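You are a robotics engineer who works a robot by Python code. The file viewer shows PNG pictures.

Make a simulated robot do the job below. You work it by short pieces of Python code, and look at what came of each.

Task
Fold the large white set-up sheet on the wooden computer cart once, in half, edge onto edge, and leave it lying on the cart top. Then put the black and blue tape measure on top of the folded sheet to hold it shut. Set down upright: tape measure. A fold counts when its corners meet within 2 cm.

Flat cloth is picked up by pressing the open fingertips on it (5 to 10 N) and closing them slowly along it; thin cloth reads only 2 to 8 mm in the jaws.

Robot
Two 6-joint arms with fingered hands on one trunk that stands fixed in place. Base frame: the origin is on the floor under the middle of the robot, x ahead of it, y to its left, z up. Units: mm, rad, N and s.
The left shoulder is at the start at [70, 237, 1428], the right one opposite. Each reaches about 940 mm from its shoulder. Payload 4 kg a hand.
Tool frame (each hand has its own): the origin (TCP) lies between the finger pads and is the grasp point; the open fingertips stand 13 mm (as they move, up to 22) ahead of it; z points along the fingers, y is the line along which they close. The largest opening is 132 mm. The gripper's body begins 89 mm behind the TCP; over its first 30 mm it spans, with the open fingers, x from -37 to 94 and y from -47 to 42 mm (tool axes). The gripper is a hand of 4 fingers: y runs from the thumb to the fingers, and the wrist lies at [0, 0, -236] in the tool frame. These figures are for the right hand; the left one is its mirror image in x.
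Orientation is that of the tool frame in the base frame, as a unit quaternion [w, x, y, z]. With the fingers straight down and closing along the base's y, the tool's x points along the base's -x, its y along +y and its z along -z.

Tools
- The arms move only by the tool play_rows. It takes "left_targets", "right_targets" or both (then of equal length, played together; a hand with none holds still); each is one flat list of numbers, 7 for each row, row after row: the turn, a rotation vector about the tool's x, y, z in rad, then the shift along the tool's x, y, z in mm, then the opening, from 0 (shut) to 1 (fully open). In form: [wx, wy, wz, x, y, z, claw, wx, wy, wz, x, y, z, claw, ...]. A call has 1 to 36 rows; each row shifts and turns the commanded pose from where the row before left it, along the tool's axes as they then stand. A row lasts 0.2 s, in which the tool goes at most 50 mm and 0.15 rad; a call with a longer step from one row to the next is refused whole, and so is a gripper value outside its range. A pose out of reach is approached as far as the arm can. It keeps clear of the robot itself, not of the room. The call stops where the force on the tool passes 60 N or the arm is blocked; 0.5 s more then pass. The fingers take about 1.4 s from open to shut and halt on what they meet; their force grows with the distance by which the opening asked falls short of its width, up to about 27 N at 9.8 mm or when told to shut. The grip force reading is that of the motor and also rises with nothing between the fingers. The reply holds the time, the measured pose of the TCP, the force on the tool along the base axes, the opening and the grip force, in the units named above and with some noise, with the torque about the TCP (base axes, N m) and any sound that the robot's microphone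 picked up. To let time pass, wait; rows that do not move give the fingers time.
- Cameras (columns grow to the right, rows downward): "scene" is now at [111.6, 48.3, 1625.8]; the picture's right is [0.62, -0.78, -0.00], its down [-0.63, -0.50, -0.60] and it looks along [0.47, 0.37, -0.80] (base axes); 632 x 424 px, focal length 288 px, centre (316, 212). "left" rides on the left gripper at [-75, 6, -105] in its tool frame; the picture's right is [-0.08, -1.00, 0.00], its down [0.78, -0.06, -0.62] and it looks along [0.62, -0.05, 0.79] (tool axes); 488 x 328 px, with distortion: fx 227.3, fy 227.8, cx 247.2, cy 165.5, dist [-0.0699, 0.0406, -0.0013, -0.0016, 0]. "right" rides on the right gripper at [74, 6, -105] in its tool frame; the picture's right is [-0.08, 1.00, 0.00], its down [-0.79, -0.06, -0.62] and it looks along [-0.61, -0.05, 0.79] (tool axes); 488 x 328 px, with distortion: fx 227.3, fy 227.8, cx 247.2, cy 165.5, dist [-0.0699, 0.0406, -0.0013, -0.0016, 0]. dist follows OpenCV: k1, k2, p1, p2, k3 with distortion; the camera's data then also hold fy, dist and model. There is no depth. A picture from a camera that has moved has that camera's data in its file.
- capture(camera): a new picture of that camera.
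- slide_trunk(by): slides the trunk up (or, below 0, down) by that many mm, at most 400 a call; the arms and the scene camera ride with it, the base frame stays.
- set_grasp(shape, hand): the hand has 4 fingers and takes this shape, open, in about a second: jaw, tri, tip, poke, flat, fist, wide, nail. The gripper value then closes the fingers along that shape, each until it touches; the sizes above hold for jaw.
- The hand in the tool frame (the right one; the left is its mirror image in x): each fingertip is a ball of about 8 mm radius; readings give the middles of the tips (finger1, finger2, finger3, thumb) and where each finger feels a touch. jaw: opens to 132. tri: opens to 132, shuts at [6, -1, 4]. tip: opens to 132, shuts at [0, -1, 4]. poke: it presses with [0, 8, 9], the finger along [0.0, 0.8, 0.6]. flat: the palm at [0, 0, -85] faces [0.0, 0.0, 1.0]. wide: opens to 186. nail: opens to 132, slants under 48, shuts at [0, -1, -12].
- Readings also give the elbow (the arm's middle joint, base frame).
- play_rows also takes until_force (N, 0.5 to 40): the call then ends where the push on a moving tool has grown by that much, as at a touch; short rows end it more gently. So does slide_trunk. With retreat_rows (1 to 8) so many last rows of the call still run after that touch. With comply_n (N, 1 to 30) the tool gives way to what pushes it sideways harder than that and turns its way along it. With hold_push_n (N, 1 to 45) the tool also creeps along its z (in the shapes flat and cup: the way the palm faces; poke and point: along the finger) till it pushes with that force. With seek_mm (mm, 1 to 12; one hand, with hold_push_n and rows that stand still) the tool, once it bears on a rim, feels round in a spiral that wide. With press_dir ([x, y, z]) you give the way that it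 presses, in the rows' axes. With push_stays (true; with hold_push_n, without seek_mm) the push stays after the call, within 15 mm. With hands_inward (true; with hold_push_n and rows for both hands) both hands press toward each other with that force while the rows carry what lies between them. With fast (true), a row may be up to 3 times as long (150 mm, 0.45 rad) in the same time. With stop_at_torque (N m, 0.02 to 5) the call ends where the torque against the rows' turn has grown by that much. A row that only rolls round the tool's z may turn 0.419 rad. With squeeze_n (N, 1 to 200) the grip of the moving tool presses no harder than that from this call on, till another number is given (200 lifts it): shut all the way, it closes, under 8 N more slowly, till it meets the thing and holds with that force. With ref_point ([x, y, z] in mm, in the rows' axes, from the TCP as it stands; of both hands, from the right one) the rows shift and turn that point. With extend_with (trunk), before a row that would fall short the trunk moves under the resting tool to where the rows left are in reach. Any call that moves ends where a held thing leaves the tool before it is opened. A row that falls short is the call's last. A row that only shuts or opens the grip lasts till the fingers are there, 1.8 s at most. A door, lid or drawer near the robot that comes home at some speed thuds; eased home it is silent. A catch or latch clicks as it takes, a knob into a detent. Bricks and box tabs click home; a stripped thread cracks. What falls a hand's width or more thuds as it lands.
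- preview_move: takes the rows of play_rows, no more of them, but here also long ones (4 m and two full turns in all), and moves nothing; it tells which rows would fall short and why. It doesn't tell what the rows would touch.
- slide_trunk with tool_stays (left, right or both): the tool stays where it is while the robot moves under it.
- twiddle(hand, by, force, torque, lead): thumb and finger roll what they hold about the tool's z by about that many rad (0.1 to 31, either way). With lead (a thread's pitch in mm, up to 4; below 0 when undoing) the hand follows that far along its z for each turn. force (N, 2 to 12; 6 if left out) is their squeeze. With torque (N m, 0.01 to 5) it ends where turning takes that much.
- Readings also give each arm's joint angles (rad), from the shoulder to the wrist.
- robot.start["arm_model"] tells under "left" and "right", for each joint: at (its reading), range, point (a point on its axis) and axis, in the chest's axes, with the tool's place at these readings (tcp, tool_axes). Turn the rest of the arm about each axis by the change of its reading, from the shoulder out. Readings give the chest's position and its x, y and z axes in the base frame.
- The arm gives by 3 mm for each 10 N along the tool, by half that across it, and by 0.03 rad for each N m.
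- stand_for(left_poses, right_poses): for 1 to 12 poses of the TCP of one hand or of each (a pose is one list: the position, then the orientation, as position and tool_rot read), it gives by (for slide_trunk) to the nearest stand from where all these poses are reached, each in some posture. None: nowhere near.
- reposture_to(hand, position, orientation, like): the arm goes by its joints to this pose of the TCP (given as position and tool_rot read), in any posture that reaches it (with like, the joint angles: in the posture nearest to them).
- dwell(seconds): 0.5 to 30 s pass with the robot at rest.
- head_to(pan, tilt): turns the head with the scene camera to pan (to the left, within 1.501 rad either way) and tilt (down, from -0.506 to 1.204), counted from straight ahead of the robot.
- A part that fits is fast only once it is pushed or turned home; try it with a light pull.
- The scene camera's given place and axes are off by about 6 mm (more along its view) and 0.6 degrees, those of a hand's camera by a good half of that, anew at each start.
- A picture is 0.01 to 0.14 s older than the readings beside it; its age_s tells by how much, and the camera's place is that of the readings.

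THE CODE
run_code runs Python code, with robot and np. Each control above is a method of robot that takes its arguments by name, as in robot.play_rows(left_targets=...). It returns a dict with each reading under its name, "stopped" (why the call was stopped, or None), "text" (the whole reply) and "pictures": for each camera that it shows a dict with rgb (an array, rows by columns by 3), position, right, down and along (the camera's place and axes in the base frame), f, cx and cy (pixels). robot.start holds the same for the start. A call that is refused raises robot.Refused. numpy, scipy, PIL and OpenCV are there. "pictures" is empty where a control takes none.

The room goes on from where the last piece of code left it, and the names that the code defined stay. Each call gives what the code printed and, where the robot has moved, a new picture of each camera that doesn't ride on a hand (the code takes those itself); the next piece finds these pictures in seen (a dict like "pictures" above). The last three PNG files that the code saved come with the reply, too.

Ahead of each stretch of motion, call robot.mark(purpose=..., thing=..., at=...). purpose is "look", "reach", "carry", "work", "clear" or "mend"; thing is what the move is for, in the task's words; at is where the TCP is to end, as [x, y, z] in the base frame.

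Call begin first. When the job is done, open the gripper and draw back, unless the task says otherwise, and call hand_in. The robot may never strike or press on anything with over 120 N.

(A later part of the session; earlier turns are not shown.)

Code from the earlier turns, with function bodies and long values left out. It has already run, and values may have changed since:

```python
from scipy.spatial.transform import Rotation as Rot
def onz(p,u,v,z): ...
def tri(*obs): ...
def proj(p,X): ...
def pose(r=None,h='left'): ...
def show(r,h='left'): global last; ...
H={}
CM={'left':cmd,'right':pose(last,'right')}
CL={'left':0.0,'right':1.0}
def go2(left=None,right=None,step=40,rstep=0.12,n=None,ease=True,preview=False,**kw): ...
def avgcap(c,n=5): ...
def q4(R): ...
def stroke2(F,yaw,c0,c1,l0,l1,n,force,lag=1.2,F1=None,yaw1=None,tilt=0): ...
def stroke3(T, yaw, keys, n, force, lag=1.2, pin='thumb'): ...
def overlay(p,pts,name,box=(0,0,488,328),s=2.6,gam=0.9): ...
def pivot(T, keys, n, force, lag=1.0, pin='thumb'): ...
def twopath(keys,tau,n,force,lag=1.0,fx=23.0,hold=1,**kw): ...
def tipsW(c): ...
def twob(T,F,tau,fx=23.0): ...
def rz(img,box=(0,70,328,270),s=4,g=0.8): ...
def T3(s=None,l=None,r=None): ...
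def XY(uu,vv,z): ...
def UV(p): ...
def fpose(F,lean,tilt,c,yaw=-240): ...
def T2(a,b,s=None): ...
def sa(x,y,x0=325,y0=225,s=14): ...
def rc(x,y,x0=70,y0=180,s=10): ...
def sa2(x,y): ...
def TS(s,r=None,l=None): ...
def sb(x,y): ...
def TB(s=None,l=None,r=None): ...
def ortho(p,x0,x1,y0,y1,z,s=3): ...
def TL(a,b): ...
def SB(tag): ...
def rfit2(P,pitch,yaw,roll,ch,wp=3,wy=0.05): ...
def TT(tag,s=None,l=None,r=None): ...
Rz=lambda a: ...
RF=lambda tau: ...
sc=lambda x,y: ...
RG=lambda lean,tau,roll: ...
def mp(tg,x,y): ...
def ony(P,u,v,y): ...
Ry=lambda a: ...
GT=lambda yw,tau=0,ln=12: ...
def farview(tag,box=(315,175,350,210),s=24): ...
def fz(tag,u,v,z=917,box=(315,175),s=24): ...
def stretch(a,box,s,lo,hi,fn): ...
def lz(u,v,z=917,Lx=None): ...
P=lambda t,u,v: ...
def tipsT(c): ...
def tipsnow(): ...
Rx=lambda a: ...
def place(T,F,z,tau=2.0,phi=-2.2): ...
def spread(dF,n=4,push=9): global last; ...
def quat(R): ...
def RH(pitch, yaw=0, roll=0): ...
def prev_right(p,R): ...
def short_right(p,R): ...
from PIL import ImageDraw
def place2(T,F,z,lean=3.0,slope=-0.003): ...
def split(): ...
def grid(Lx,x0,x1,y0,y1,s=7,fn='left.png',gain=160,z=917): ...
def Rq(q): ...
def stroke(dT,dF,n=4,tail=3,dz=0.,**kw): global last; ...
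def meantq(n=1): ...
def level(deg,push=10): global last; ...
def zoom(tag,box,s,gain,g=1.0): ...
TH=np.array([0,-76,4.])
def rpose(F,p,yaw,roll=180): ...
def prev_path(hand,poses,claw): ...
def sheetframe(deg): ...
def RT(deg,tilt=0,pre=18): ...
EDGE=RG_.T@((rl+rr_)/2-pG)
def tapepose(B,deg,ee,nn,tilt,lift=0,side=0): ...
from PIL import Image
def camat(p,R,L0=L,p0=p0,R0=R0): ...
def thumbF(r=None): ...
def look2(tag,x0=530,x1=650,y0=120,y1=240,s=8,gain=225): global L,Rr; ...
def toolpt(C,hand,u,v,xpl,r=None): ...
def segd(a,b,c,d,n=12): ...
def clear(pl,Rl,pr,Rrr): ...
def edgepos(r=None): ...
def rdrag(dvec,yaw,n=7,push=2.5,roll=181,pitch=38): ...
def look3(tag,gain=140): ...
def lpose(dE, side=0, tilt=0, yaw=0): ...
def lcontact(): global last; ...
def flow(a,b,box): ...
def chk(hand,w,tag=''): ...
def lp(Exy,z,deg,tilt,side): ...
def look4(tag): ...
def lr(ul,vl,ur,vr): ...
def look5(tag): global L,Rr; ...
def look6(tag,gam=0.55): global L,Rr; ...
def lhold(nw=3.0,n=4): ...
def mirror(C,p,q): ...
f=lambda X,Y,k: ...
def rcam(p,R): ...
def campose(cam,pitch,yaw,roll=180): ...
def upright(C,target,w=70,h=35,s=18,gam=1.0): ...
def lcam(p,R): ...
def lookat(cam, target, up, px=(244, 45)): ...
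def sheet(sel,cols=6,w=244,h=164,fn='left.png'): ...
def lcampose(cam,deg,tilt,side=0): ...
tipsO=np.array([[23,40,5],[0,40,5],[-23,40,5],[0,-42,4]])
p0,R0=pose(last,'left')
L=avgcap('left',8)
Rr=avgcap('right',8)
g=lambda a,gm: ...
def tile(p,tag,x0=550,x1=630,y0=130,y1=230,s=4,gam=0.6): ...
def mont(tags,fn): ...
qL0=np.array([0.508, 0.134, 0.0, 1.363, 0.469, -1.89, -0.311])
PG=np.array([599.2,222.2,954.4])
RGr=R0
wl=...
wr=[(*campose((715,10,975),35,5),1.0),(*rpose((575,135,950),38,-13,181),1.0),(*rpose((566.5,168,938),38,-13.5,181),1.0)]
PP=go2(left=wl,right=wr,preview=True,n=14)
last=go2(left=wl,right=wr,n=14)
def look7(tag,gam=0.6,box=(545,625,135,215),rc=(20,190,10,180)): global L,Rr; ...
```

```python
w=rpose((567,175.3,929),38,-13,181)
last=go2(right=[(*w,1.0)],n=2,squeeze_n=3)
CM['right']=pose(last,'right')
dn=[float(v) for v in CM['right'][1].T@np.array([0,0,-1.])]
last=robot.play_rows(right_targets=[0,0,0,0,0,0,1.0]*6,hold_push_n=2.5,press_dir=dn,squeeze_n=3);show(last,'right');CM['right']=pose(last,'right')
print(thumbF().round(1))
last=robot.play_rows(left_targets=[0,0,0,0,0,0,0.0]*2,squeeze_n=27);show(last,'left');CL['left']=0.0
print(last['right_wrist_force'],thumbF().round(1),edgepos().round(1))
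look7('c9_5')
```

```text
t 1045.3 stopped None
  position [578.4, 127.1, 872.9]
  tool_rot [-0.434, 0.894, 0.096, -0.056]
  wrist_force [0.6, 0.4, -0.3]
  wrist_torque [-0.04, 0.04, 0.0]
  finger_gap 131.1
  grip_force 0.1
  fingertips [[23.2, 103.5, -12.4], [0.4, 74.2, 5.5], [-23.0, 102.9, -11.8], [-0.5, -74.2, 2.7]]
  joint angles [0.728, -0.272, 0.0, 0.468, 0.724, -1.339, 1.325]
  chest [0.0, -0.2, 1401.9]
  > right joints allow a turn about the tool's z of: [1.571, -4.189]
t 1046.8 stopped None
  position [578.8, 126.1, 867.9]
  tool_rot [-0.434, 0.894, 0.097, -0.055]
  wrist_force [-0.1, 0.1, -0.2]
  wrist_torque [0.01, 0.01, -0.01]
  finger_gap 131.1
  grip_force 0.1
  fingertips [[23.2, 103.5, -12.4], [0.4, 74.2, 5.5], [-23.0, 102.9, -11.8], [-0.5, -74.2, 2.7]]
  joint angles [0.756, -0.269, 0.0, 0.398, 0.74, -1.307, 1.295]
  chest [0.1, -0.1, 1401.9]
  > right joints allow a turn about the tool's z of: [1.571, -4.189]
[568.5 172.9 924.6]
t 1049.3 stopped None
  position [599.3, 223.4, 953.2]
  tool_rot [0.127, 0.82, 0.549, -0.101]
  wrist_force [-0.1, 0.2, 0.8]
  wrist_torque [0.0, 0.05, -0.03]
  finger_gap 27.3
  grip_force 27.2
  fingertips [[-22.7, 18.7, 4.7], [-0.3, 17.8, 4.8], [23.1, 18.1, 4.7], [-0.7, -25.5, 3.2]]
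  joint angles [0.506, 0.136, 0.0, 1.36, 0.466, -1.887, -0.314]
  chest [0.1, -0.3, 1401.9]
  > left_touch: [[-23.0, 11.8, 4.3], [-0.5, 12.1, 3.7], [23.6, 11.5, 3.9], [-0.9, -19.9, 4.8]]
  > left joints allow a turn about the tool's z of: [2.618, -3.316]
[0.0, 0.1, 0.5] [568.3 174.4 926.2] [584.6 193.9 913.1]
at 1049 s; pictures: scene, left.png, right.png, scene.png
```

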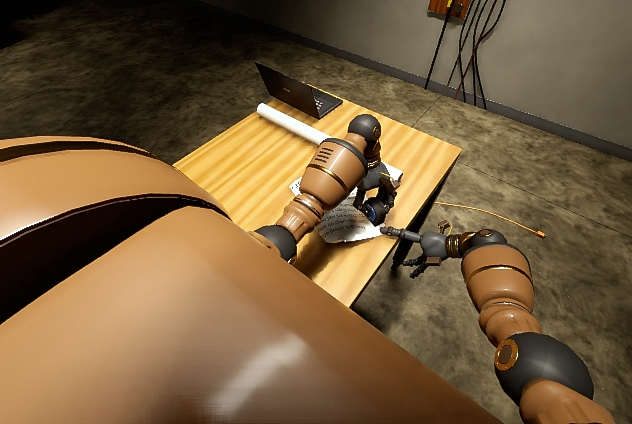

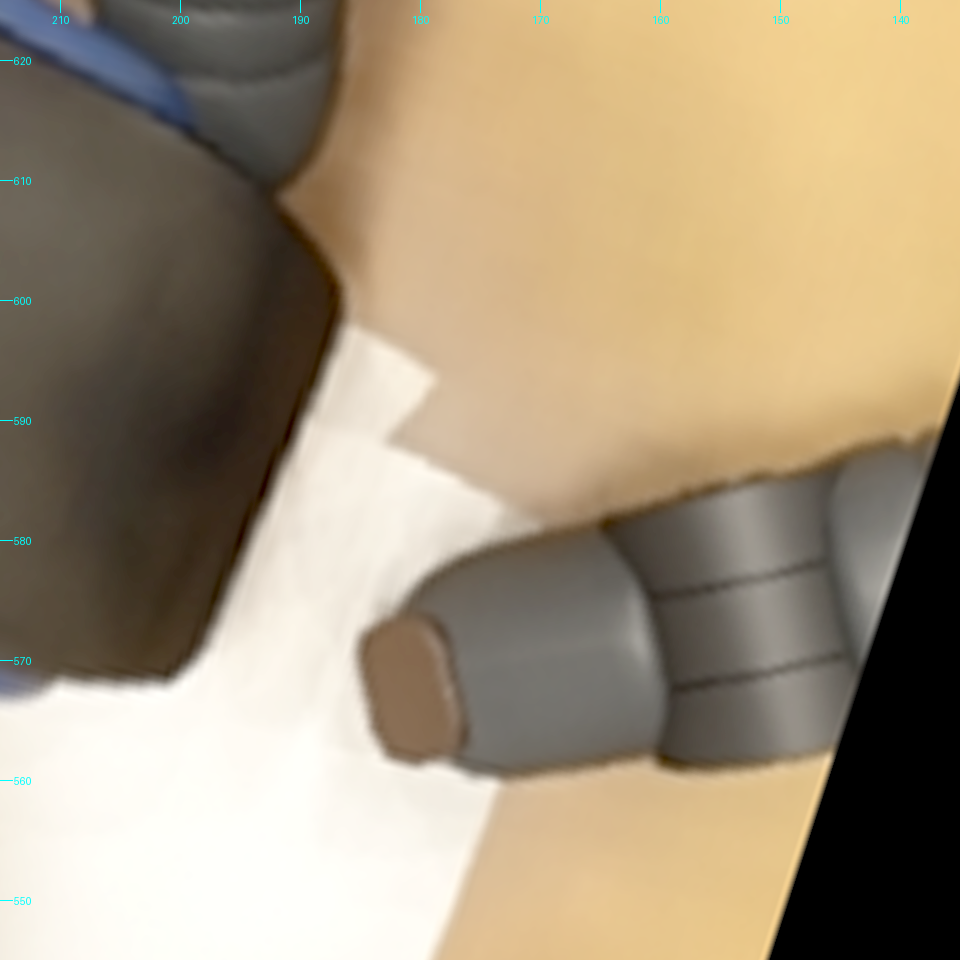

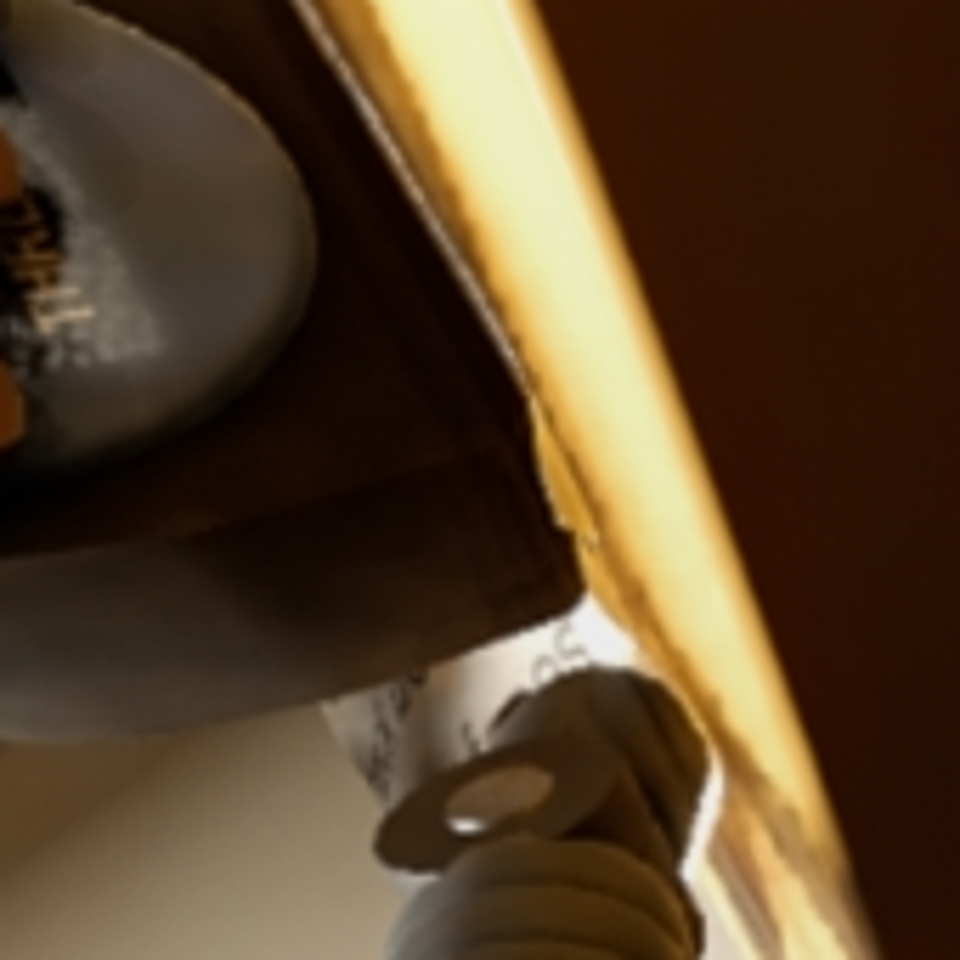

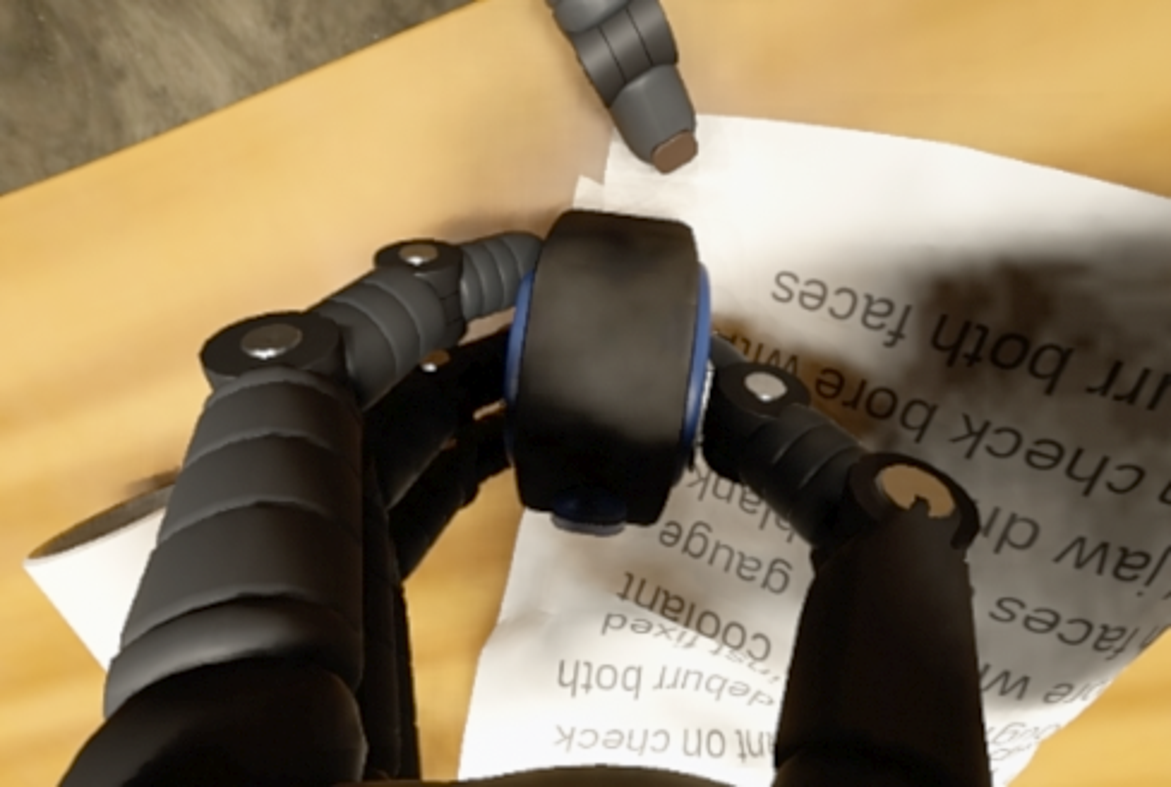

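```python
robot.mark(purpose='work',thing='far corners of the set-up sheet',at=[578.,126.,866.])
CM['right']=pose(last,'right')
dn=[float(v) for v in CM['right'][1].T@np.array([0,0,-1.])]
last=robot.play_rows(right_targets=[0,0,0,0,0,0,1.0]*7,hold_push_n=2.5,press_dir=dn,squeeze_n=3,push_stays=True);show(last,'right');CM['right']=pose(last,'right')
print(thumbF().round(1))
CM['left']=pose(last,'left')
wl=[(*lp((586,196),928,23,3,0),0.0),(*lp((594,200),944,5,8,0),0.0),(*lp((603,199),946,-30,12,-1),0.0),(*lp((606,196),940,-60,20,-3),0.0)]
for p_,R_,c_ in wl: chk('left',(p_,R_))
PP=go2(left=wl,preview=True,rstep=0.14)
```

```text
t 1051.1 stopped None
  position [578.8, 126.5, 865.9]
  tool_rot [-0.436, 0.893, 0.096, -0.055]
  wrist_force [-0.1, 0.4, 2.0]
  wrist_torque [0.13, 0.03, 0.0]
  finger_gap 131.9
  grip_force 0.1
  fingertips [[23.2, 103.5, -12.4], [0.4, 74.2, 5.5], [-23.0, 102.9, -11.8], [-1.0, -77.7, 3.0]]
  joint angles [0.78, -0.265, 0.0, 0.344, 0.757, -1.285, 1.271]
  chest [-0.1, -0.4, 1401.9]
  > left_touch: [[-22.1, 11.6, 4.3], [0.1, 11.4, 5.2], [22.8, 12.3, 3.7], [0.6, -19.9, 3.8]]
  > right_touch: [-, -, -, [0.2, -70.4, 9.3]]
  > right joints allow a turn about the tool's z of: [1.745, -4.189]
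[567.7 175.3 925.4]
 [600. 224. 970.] err 0.0 [ 0.51  0.12  0.    1.42  0.41 -1.92 -0.3 ] m 0.332
 [598. 227. 988.] err 0.0 [ 0.46  0.08  0.    1.56  0.28 -1.93 -0.  ] m 0.283
 [592. 220. 992.] err 0.0 [ 0.41 -0.03  0.    1.67  0.   -1.92  0.54] m 0.156
 [591. 204. 989.] err 0.0 [ 0.47 -0.17  0.    1.54 -0.34 -1.96  0.98] m 0.028
14 rows every row is in reach
left fingertips at the last pose, as now bent (base frame): [[620.0, 208.0, 986.0], [600.0, 218.0, 986.0], [580.0, 231.0, 987.0], [578.0, 181.0, 981.0]]
at 1051 s; pictures: scene
```

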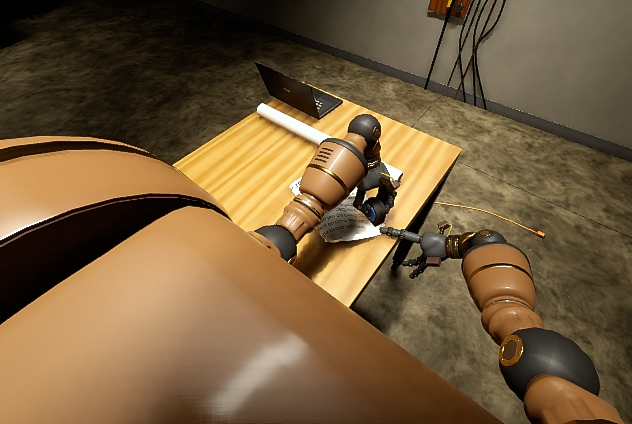

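```python
robot.mark(purpose='carry',thing='tape measure',at=[float(v) for v in wl[-1][0]])
last=go2(left=wl,rstep=0.14)
print(last['right_wrist_force'],thumbF().round(1),edgepos().round(1))
look7('c9_6',box=(545,625,135,215))
```

```text
t 1054.5 stopped None
  position [591.8, 203.1, 986.7]
  tool_rot [0.005, 0.258, 0.963, 0.08]
  wrist_force [0.5, 0.8, -2.3]
  wrist_torque [0.0, -0.02, 0.0]
  finger_gap 26.9
  grip_force 26.7
  fingertips [[-22.9, 16.7, 4.4], [0.2, 16.9, 5.1], [23.1, 18.1, 4.7], [-0.7, -25.5, 3.2]]
  joint angles [0.469, -0.175, 0.0, 1.546, -0.337, -1.962, 0.983]
  chest [0.2, -0.2, 1401.9]
  > left_touch: [[-23.1, 12.3, 4.4], [0.6, 12.0, 4.8], [23.1, 13.0, 4.0], [0.3, -20.6, 4.5]]
  > right_touch: [-, -, -, [0.2, -68.2, 8.6]]
  > left joints allow a turn about the tool's z of: [3.84, -1.92]
[-0.3, 0.5, 2.6] [568.7 174.  924.3] [607.4 195.1 937.8]
at 1054 s; pictures: scene, left.png, right.png, scene.png
```

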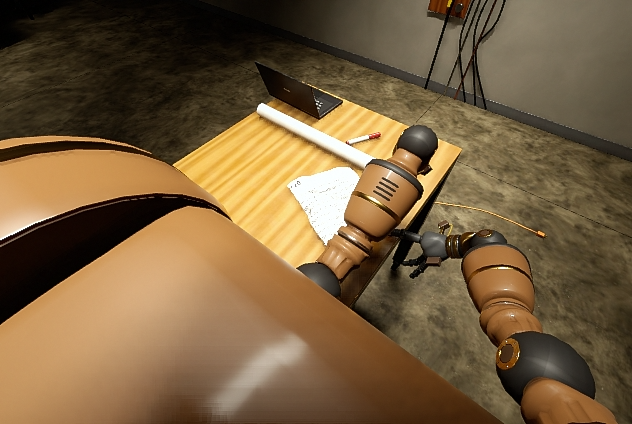

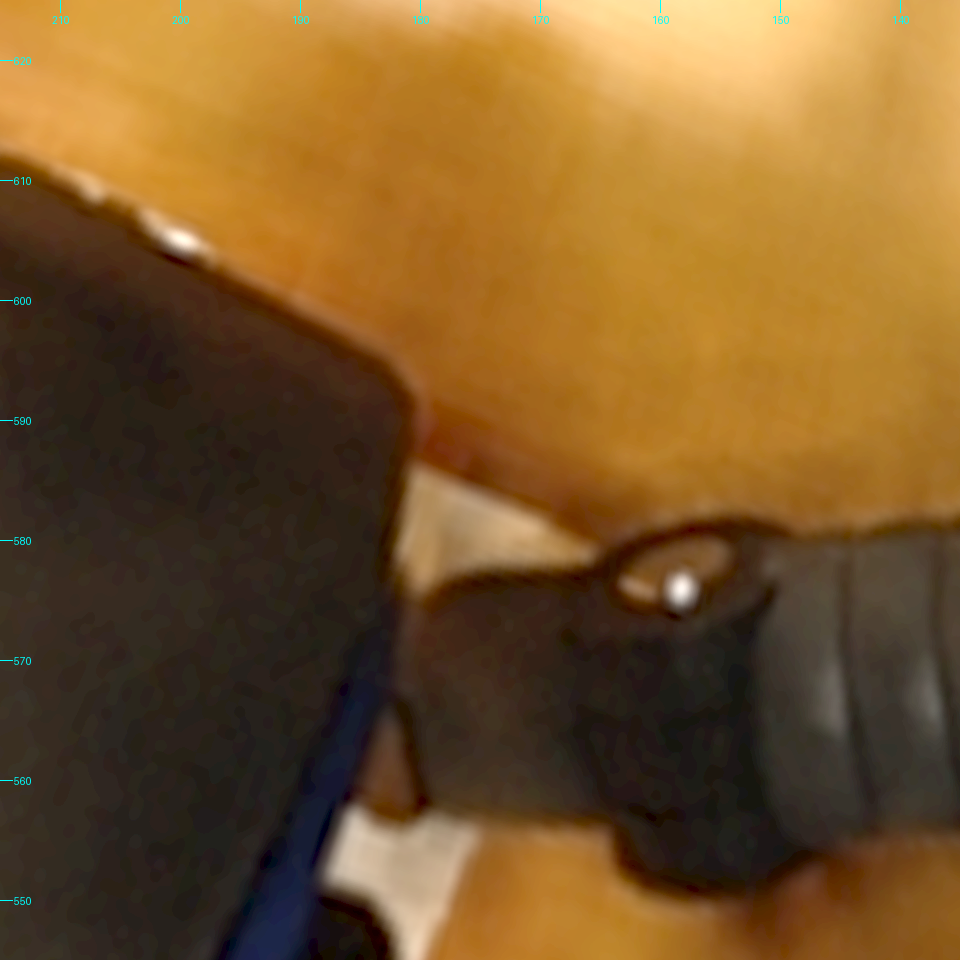

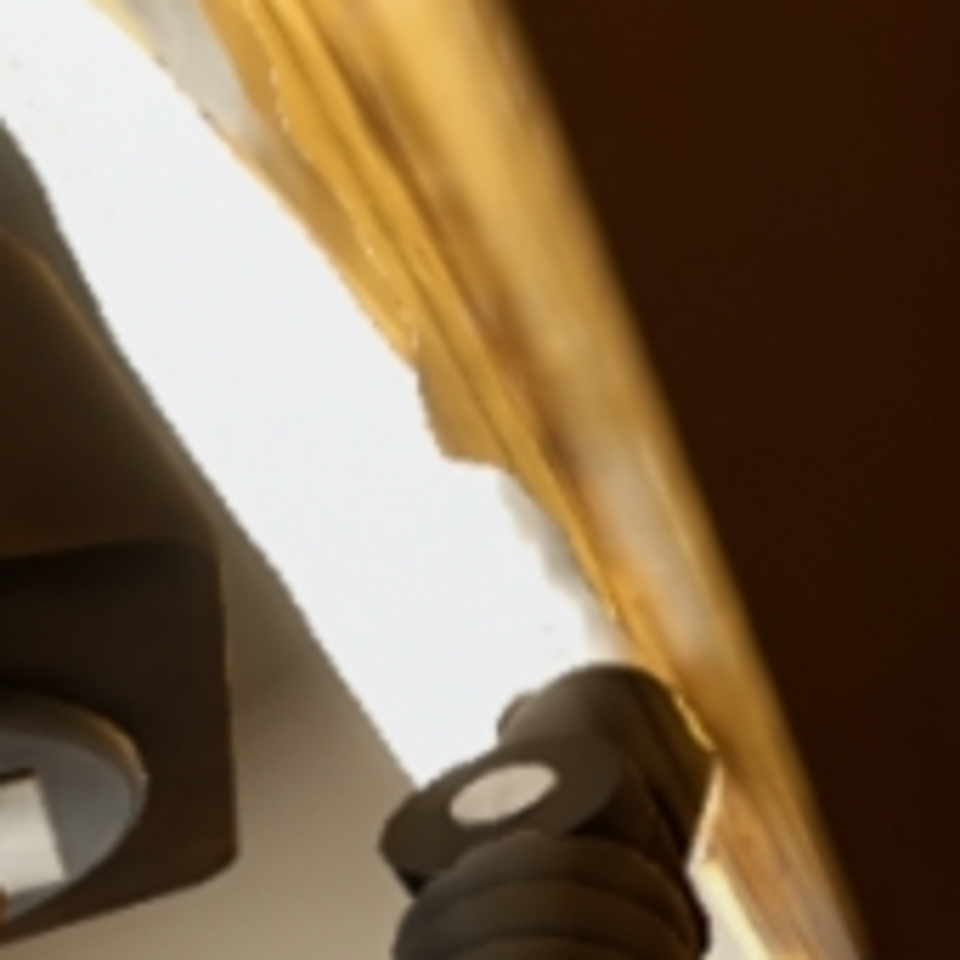

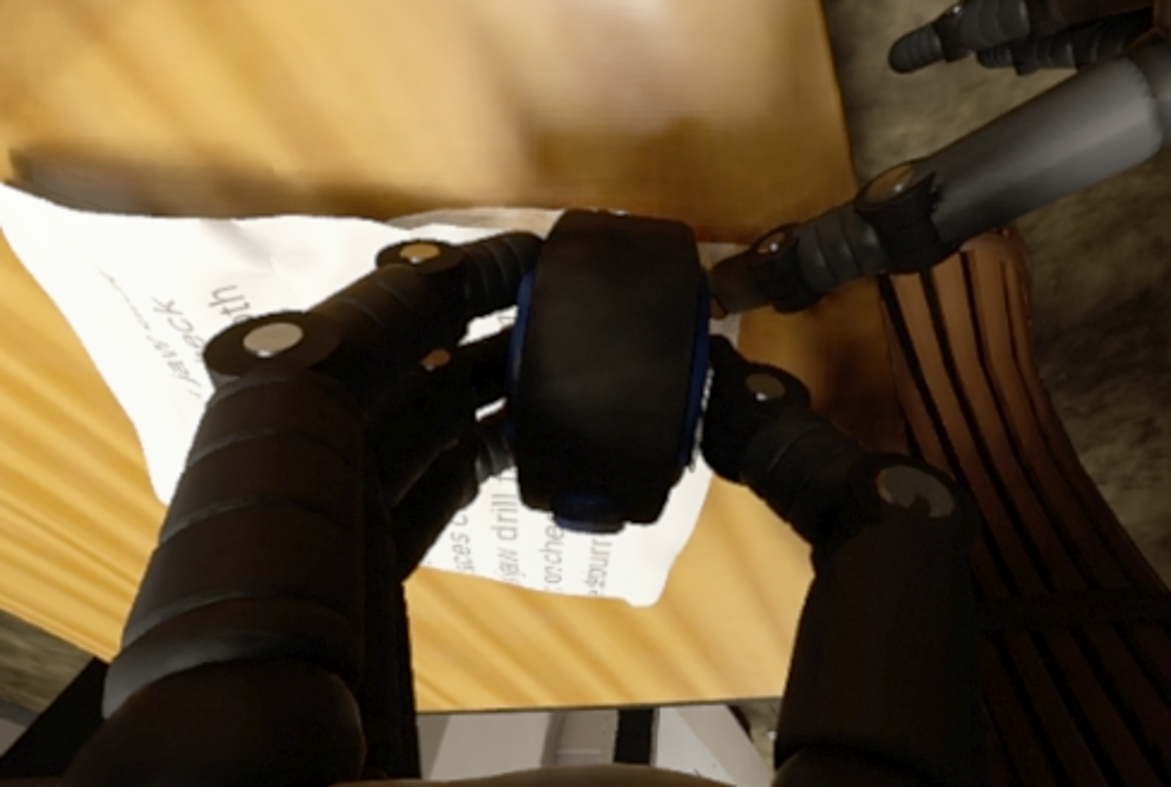

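```python
e_,n_=sheetframe(26)
robot.mark(purpose='work',thing='far corner of the set-up sheet',at=[569.,101.,867.])
qR=np.array(last['right_joint angles'])
Ft=thumbF()-28*e_
print(prev_path('right',[rpose(thumbF()-14*e_,38,-14.5,181),rpose(Ft,38,-16,181)],1.0))
last=rdrag(-28*e_,-16,n=10)
look7('c9_7',box=(545,625,135,215))
```

```text
every row is in reach
t 1056.8 stopped None
  position [569.9, 102.0, 867.0]
  tool_rot [-0.434, 0.891, 0.114, -0.064]
  wrist_force [-0.4, 0.4, 2.5]
  wrist_torque [0.07, 0.0, -0.05]
  finger_gap 130.6
  grip_force 0.0
  fingertips [[23.2, 103.5, -12.4], [0.4, 74.2, 5.5], [-23.0, 102.9, -11.8], [0.2, -74.7, 3.1]]
  joint angles [0.684, -0.241, 0.0, 0.536, 0.724, -1.41, 1.292]
  chest [0.4, -0.1, 1401.9]
  > left_touch: [[-22.9, 11.5, 3.8], [0.0, 12.0, 5.3], [22.9, 11.9, 3.9], [0.5, -19.7, 3.6]]
  > right_touch: [-, -, -, [0.2, -67.8, 8.2]]
  > right joints allow a turn about the tool's z of: [1.571, -4.189]
F [558.4 149.  924. ] left force [0.1, -0.2, -3.0]
at 1057 s; pictures: scene, left.png, right.png, scene.png
```

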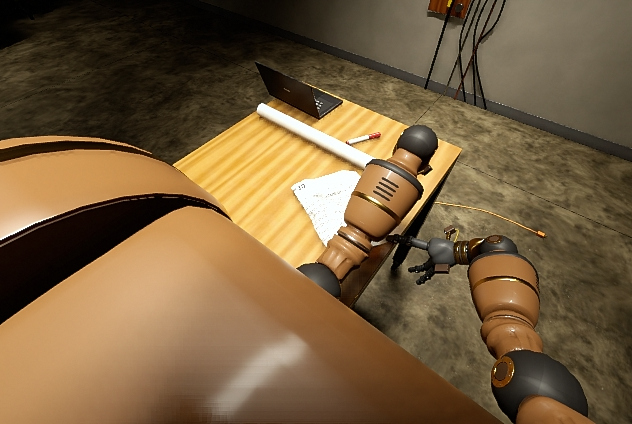

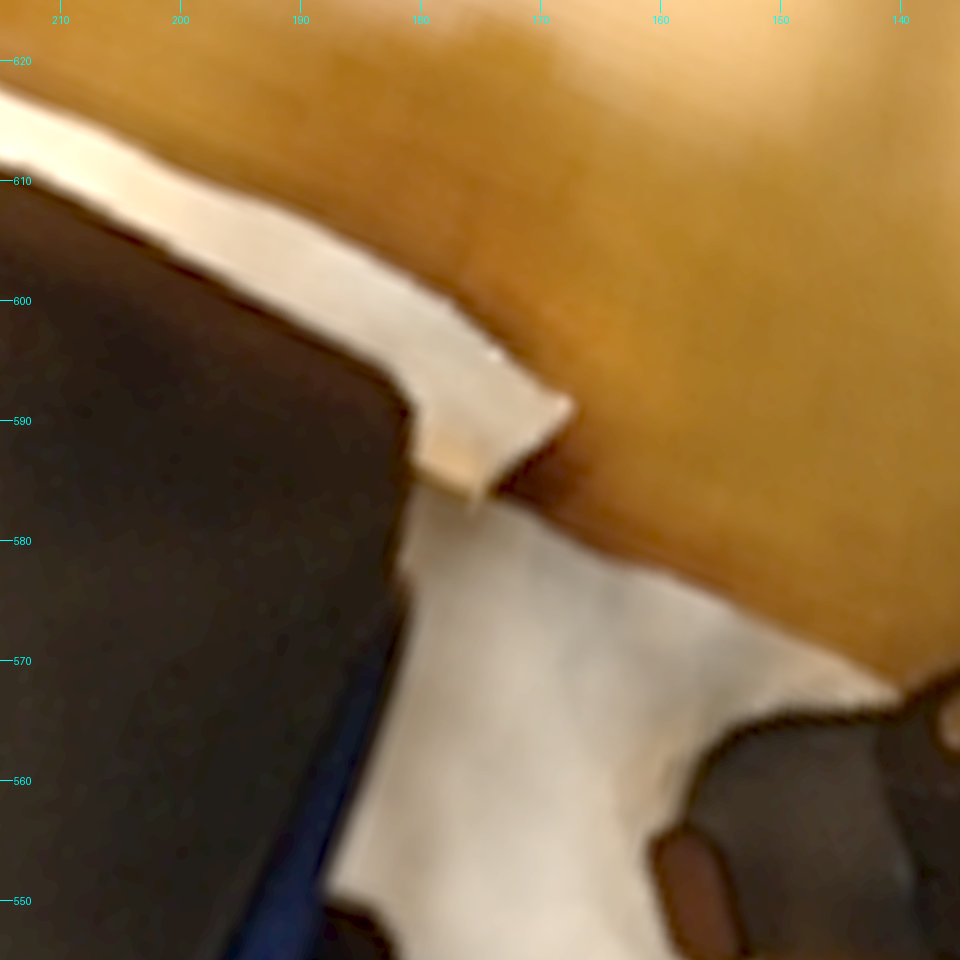

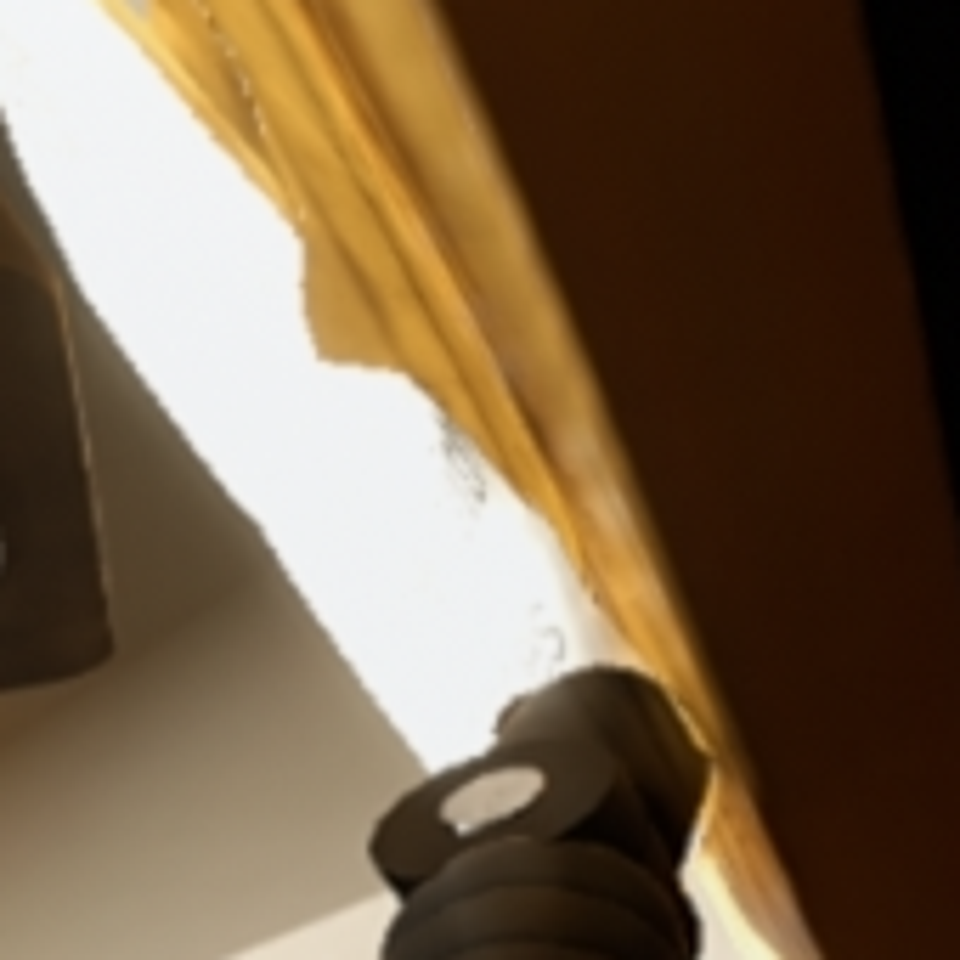

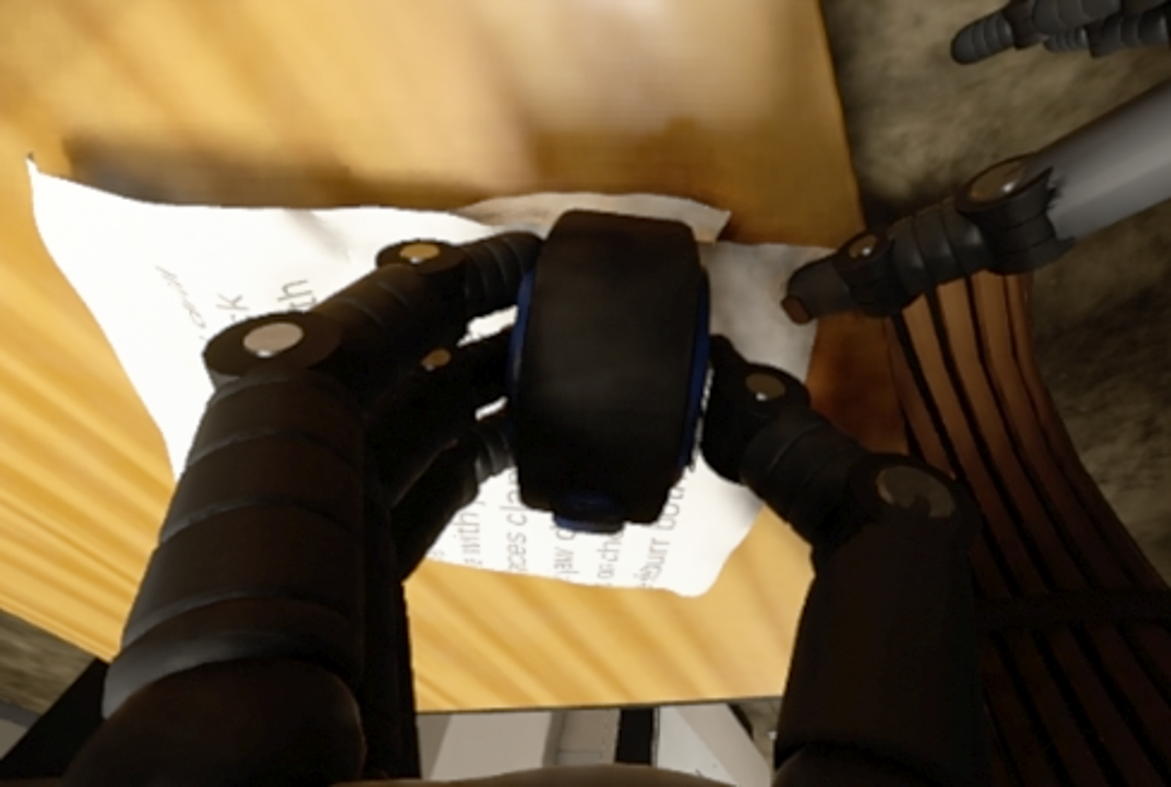

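```python
print(L['position'],Rr['position'])
ul=proj(L,[[591.3,167.2,917]])[0]
X,e=tri((L,*ul),(Rr,10+320/960*170-.5,20+358/960*170-.5));print('A corner',X.round(1),np.round(e,1))
Fr=thumbF();print('thumb F in left ortho',onz(L,*proj(L,Fr)[0],917).round(1))
# A edge: intersect left rays with the right camera's edge curve
edgeR=np.array([[320,358],[303,300],[303,240],[270,140],[245,80],[205,0]])/960*170+[9.5,19.5]
for xy in [(591.3,167.2),(600,177.5),(606,188),(611,201),(617,214)]:
    u=proj(L,[[*xy,917]])[0];best=None
    for z in np.arange(914,935,0.25):
        P_=onz(L,*u,z);ur=proj(Rr,P_)[0]
        d=min(np.linalg.norm(ur-(edgeR[i]+np.clip((ur-edgeR[i])@(edgeR[i+1]-edgeR[i])/np.sum((edgeR[i+1]-edgeR[i])**2),0,1)*(edgeR[i+1]-edgeR[i]))) for i in range(len(edgeR)-1))
        if best is None or d<best[0]: best=(d,P_,ur)
    print(xy,best[1].round(1),round(best[0],1),best[2].round(0))
pl,Rl=pose(last,'left');E=edgepos();print('E',E.round(1),'seen at',onz(L,*proj(L,E)[0],917).round(1))
im=Image.fromarray(Rr['rgb'][0:190,0:190]).resize((1140,1140),Image.BICUBIC);dr=ImageDraw.Draw(im)
for s in range(0,61,10):
    for z,c in ((915,(0,0,255)),(925,(255,0,0))):
        u=proj(Rr,np.array([594,168,z])+s*e_)[0]*6+3;dr.ellipse([u[0]-3,u[1]-3,u[0]+3,u[1]+3],fill=c)
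im.save('right.png')
Image.fromarray(np.clip(255*(L['rgb'][40:140,170:350]/255.)**0.7,0,255).astype(np.uint8)).resize((180*7,700),Image.BICUBIC).save('left.png')
```

```text
[ 653.7  154.6 1089.7] [663.7  38.2 925.9]
A corner [598.2 167.1 930.5] [2.1 2.1]
thumb F in left ortho [554.4 148.8 917. ]
(591.3, 167.2) [596.6 166.1 931.8] 9.2 [67. 92.]
(600, 177.5) [603.4 176.1 928. ] 0.3 [63. 68.]
(606, 188) [608.3 186.4 925.2] 0.1 [59. 48.]
(611, 201) [612.7 199.1 924. ] 0.0 [50. 29.]
(617, 214) [617.7 212.8 920.5] 11.9 [46.  8.]
E [607.1 195.3 939.4] seen at [600.1 201.4 917. ]
at 1057 s; pictures: right.png, left.png
```

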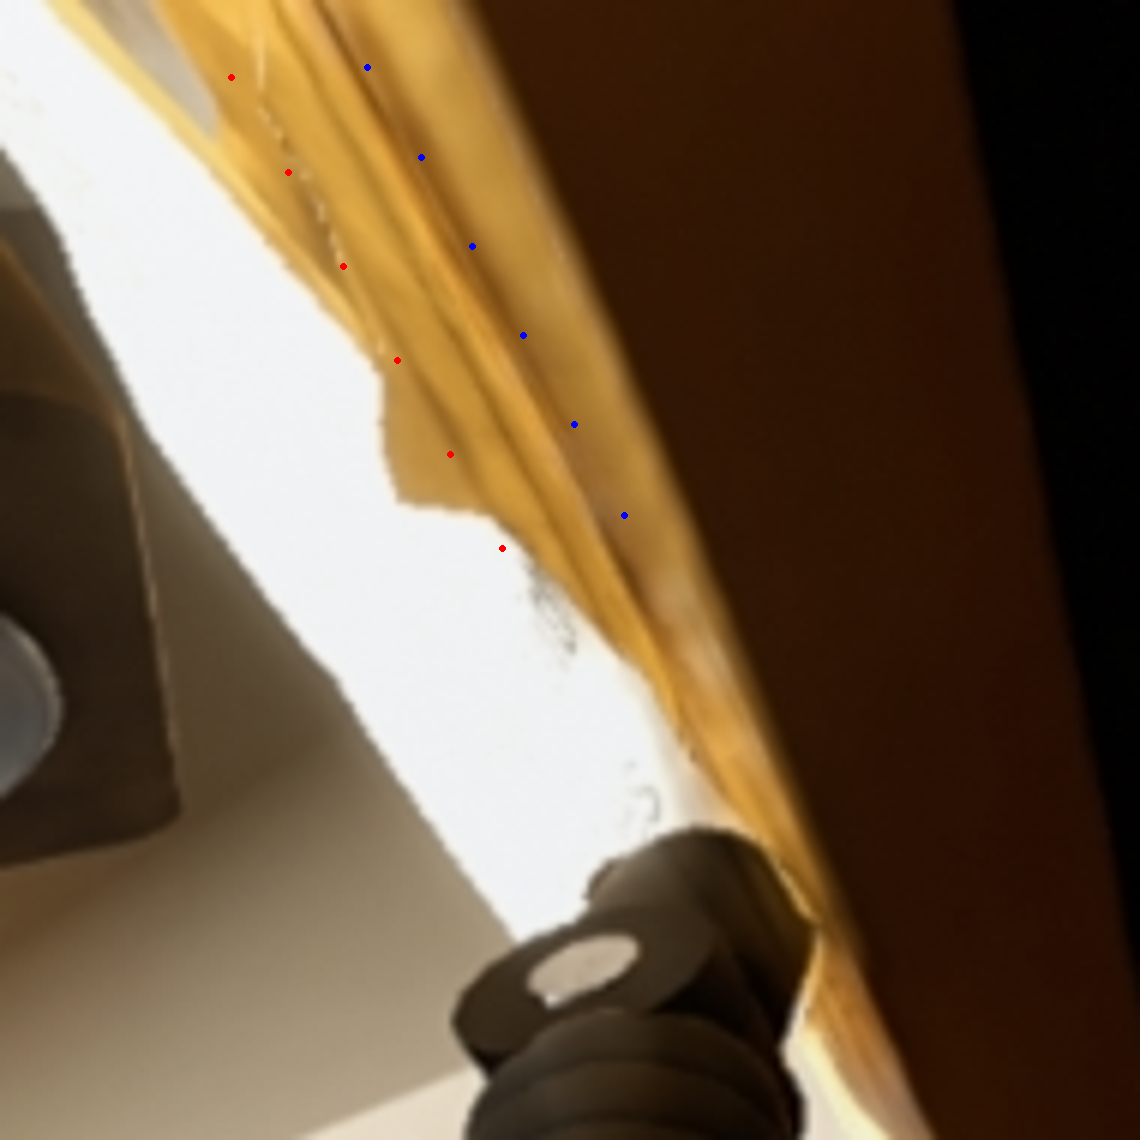

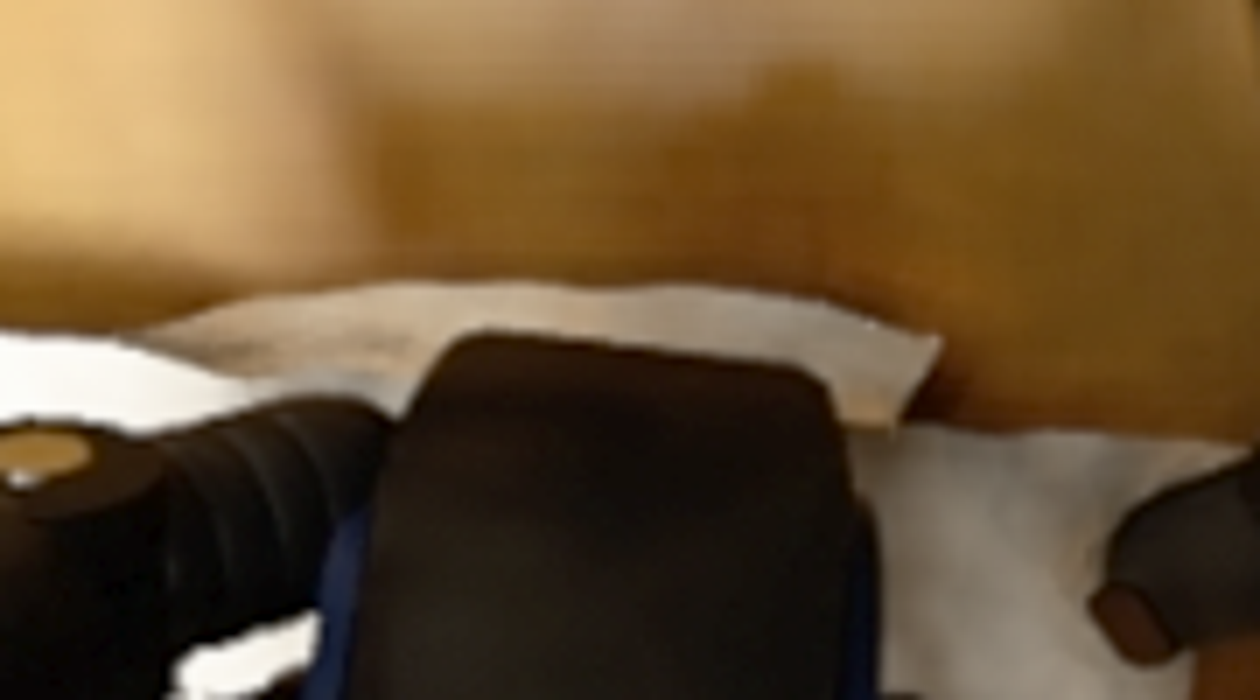

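```python
qL=np.array(last['left_joint angles'])
wl=[(*lp((608,193.5),931,-61.5,29,-2.5),0.0),(*lp((607.8,192.6),919,-62,33,-2.5),0.0)]
for p_,R_,c_ in wl: chk('left',(p_,R_))
chk('left',lp((607.8,192.6),913,-62,33,-2.5))
txt=prev_path('left',[(a,b) for a,b,c in wl]+[lp((607.8,192.6),912,-62,33,-2.5)],0.0);print(txt)
if txt.startswith('every'):
    robot.mark(purpose='work',thing='lower layer of the set-up sheet, pinned with the tape measure',at=[float(v) for v in lp((607.8,192.6),913,-62,33,-2.5)[0]])
    last=go2(left=wl,n=6)
    print(last['right_wrist_force'],thumbF().round(1),edgepos().round(1))
    look7('c9_8',box=(545,625,135,215))
```

```text
[599. 198. 982.] err 0.0 [ 0.59 -0.19  0.    1.32 -0.41 -2.01  1.03] m 0.043
 [602. 195. 971.] err 0.0 [ 0.63 -0.2   0.    1.19 -0.43 -2.    1.06] m 0.053
 [602. 195. 965.] err 0.0 [ 0.63 -0.2   0.    1.18 -0.42 -1.98  1.07] m 0.053
every row is in reach
t 1058.5 stopped None
  position [603.9, 194.2, 970.9]
  tool_rot [-0.106, 0.244, 0.958, 0.102]
  wrist_force [0.4, -0.3, -2.9]
  wrist_torque [0.0, 0.0, 0.0]
  finger_gap 26.9
  grip_force 27.3
  fingertips [[-22.9, 16.7, 4.4], [0.2, 16.9, 5.1], [23.1, 18.1, 4.7], [-0.7, -25.5, 3.2]]
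  joint angles [0.632, -0.199, 0.0, 1.199, -0.429, -1.998, 1.058]
  chest [0.1, -0.2, 1401.9]
  > left_touch: [[-23.4, 11.5, 4.3], [-0.9, 11.9, 4.7], [22.9, 11.8, 3.9], [-0.3, -20.6, 4.1]]
  > right_touch: [-, -, -, [0.3, -68.2, 9.3]]
  > left joints allow a turn about the tool's z of: [4.014, -1.92]
[-0.7, 1.0, 3.5] [557.2 150.1 924.3] [609.6 191.7 919.3]
at 1058 s; pictures: scene, left.png, right.png, scene.png
```

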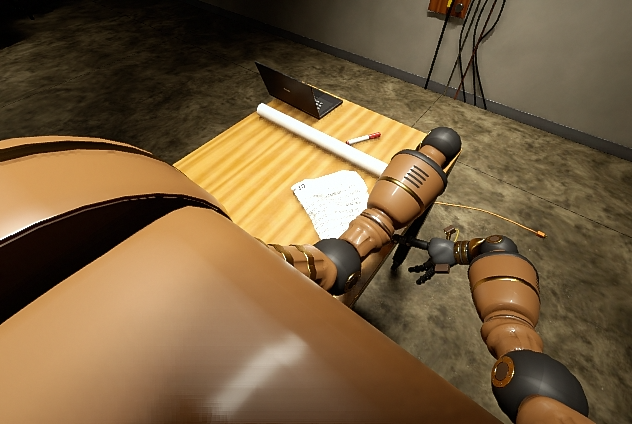

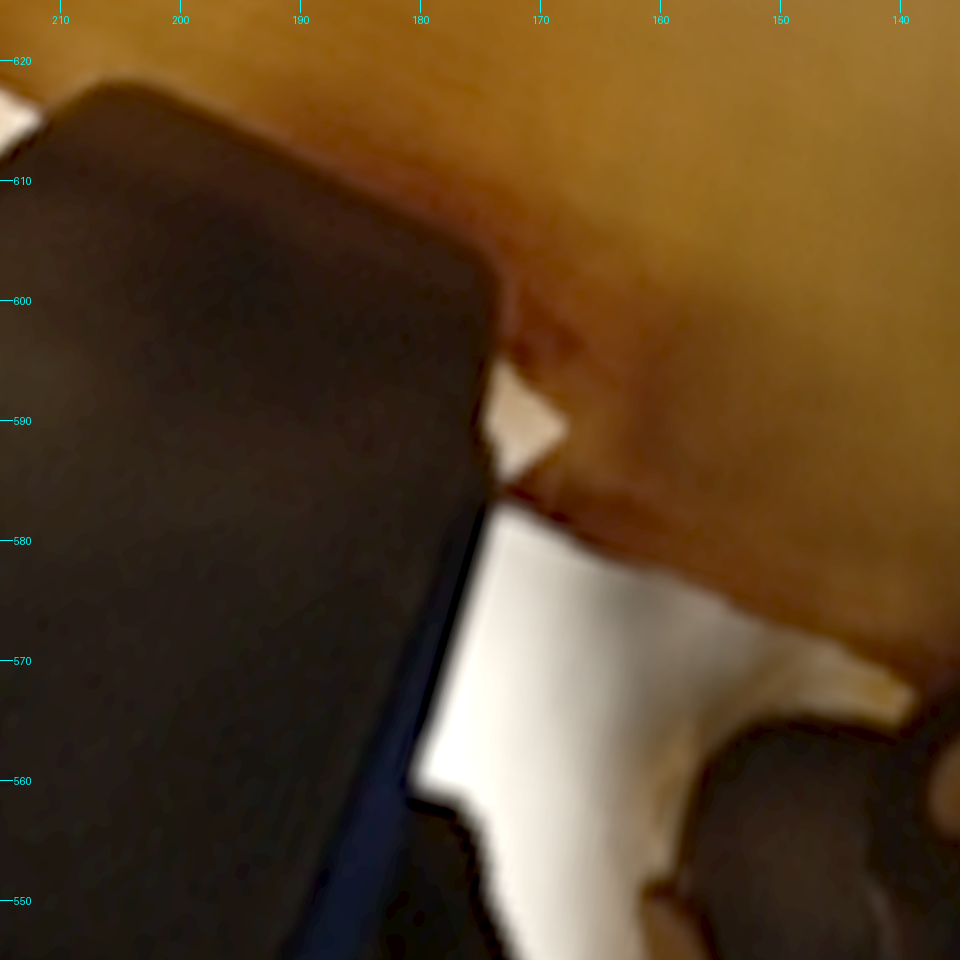

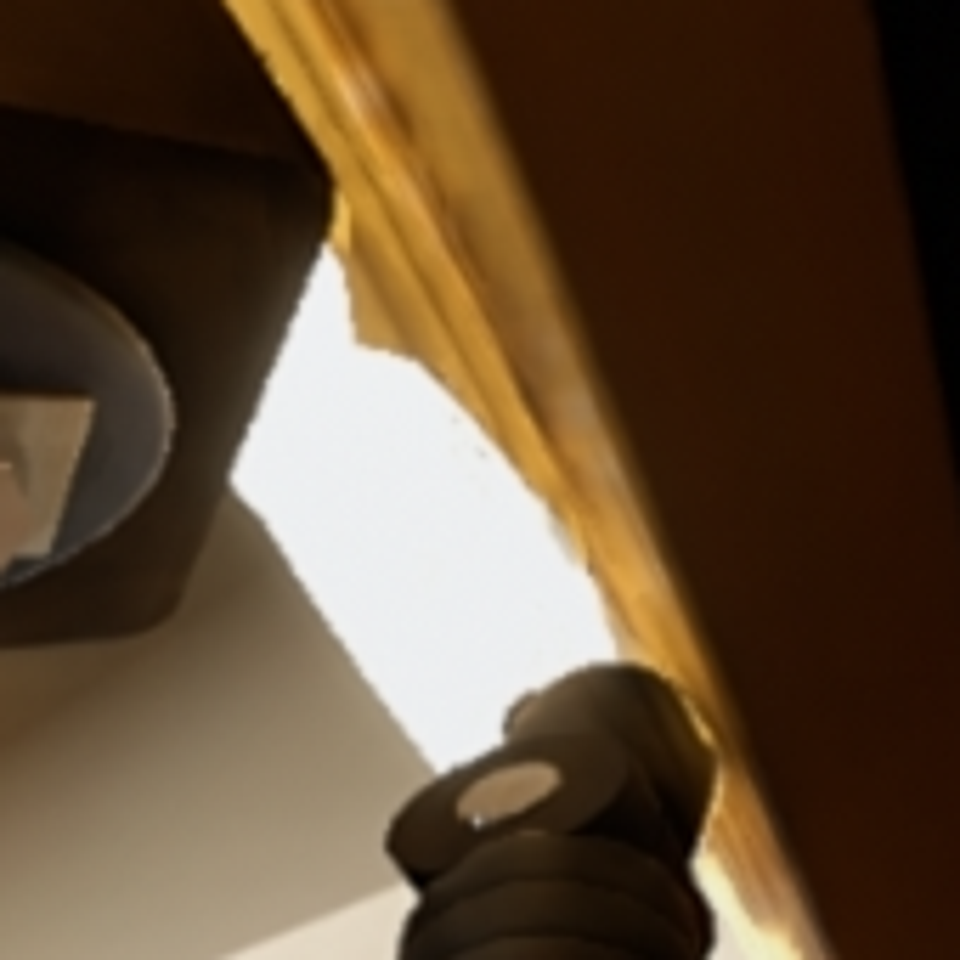

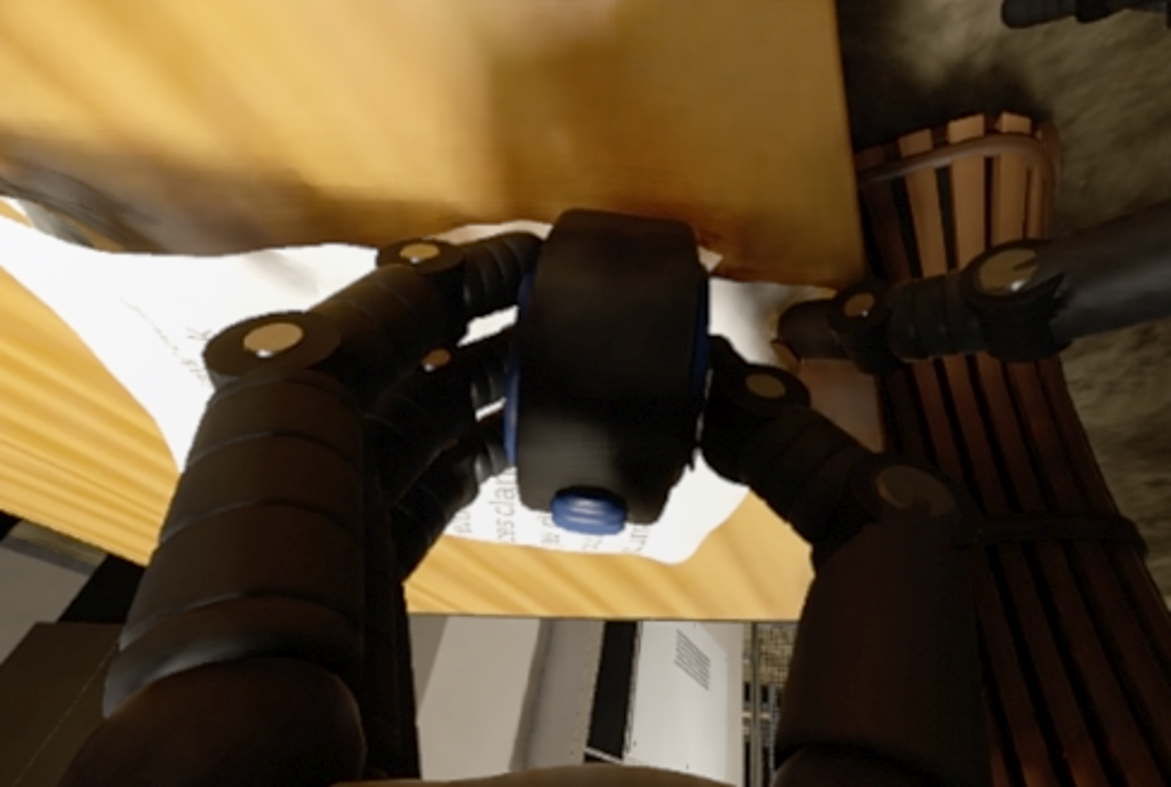

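```python
off=np.array([-1.0,0.5])
wl=[(*lp(np.array([606.6,192.8])+off,925,-63,32,-2.2),0.0),(*lp(np.array([606.0,193.0])+off,922,-64,32.5,-2),0.0),(*lp(np.array([606.0,193.0])+off,916.5,-64,33,-2),0.0)]
txt=prev_path('left',[(a,b) for a,b,c in wl],0.0);print(txt)
if txt.startswith('every'):
    last=go2(left=wl,n=5,ease=False)
    print(edgepos().round(1))
    CM['left']=pose(last,'left')
    last=lhold(5.0,6)
    print(last['right_wrist_force'],thumbF().round(1),edgepos().round(1))
    look7('c9_9',box=(545,625,135,215))
```

```text
left hand would fall short: row 1 (row 1: joint 5 at its end (1 is at the shoulder); short by 4.0 mm and 0.017 rad; another posture of the arm reaches the last pose; with extend_with the robot looks for a place from which the rows are in reach)
at 1058 s; pictures: scene
```

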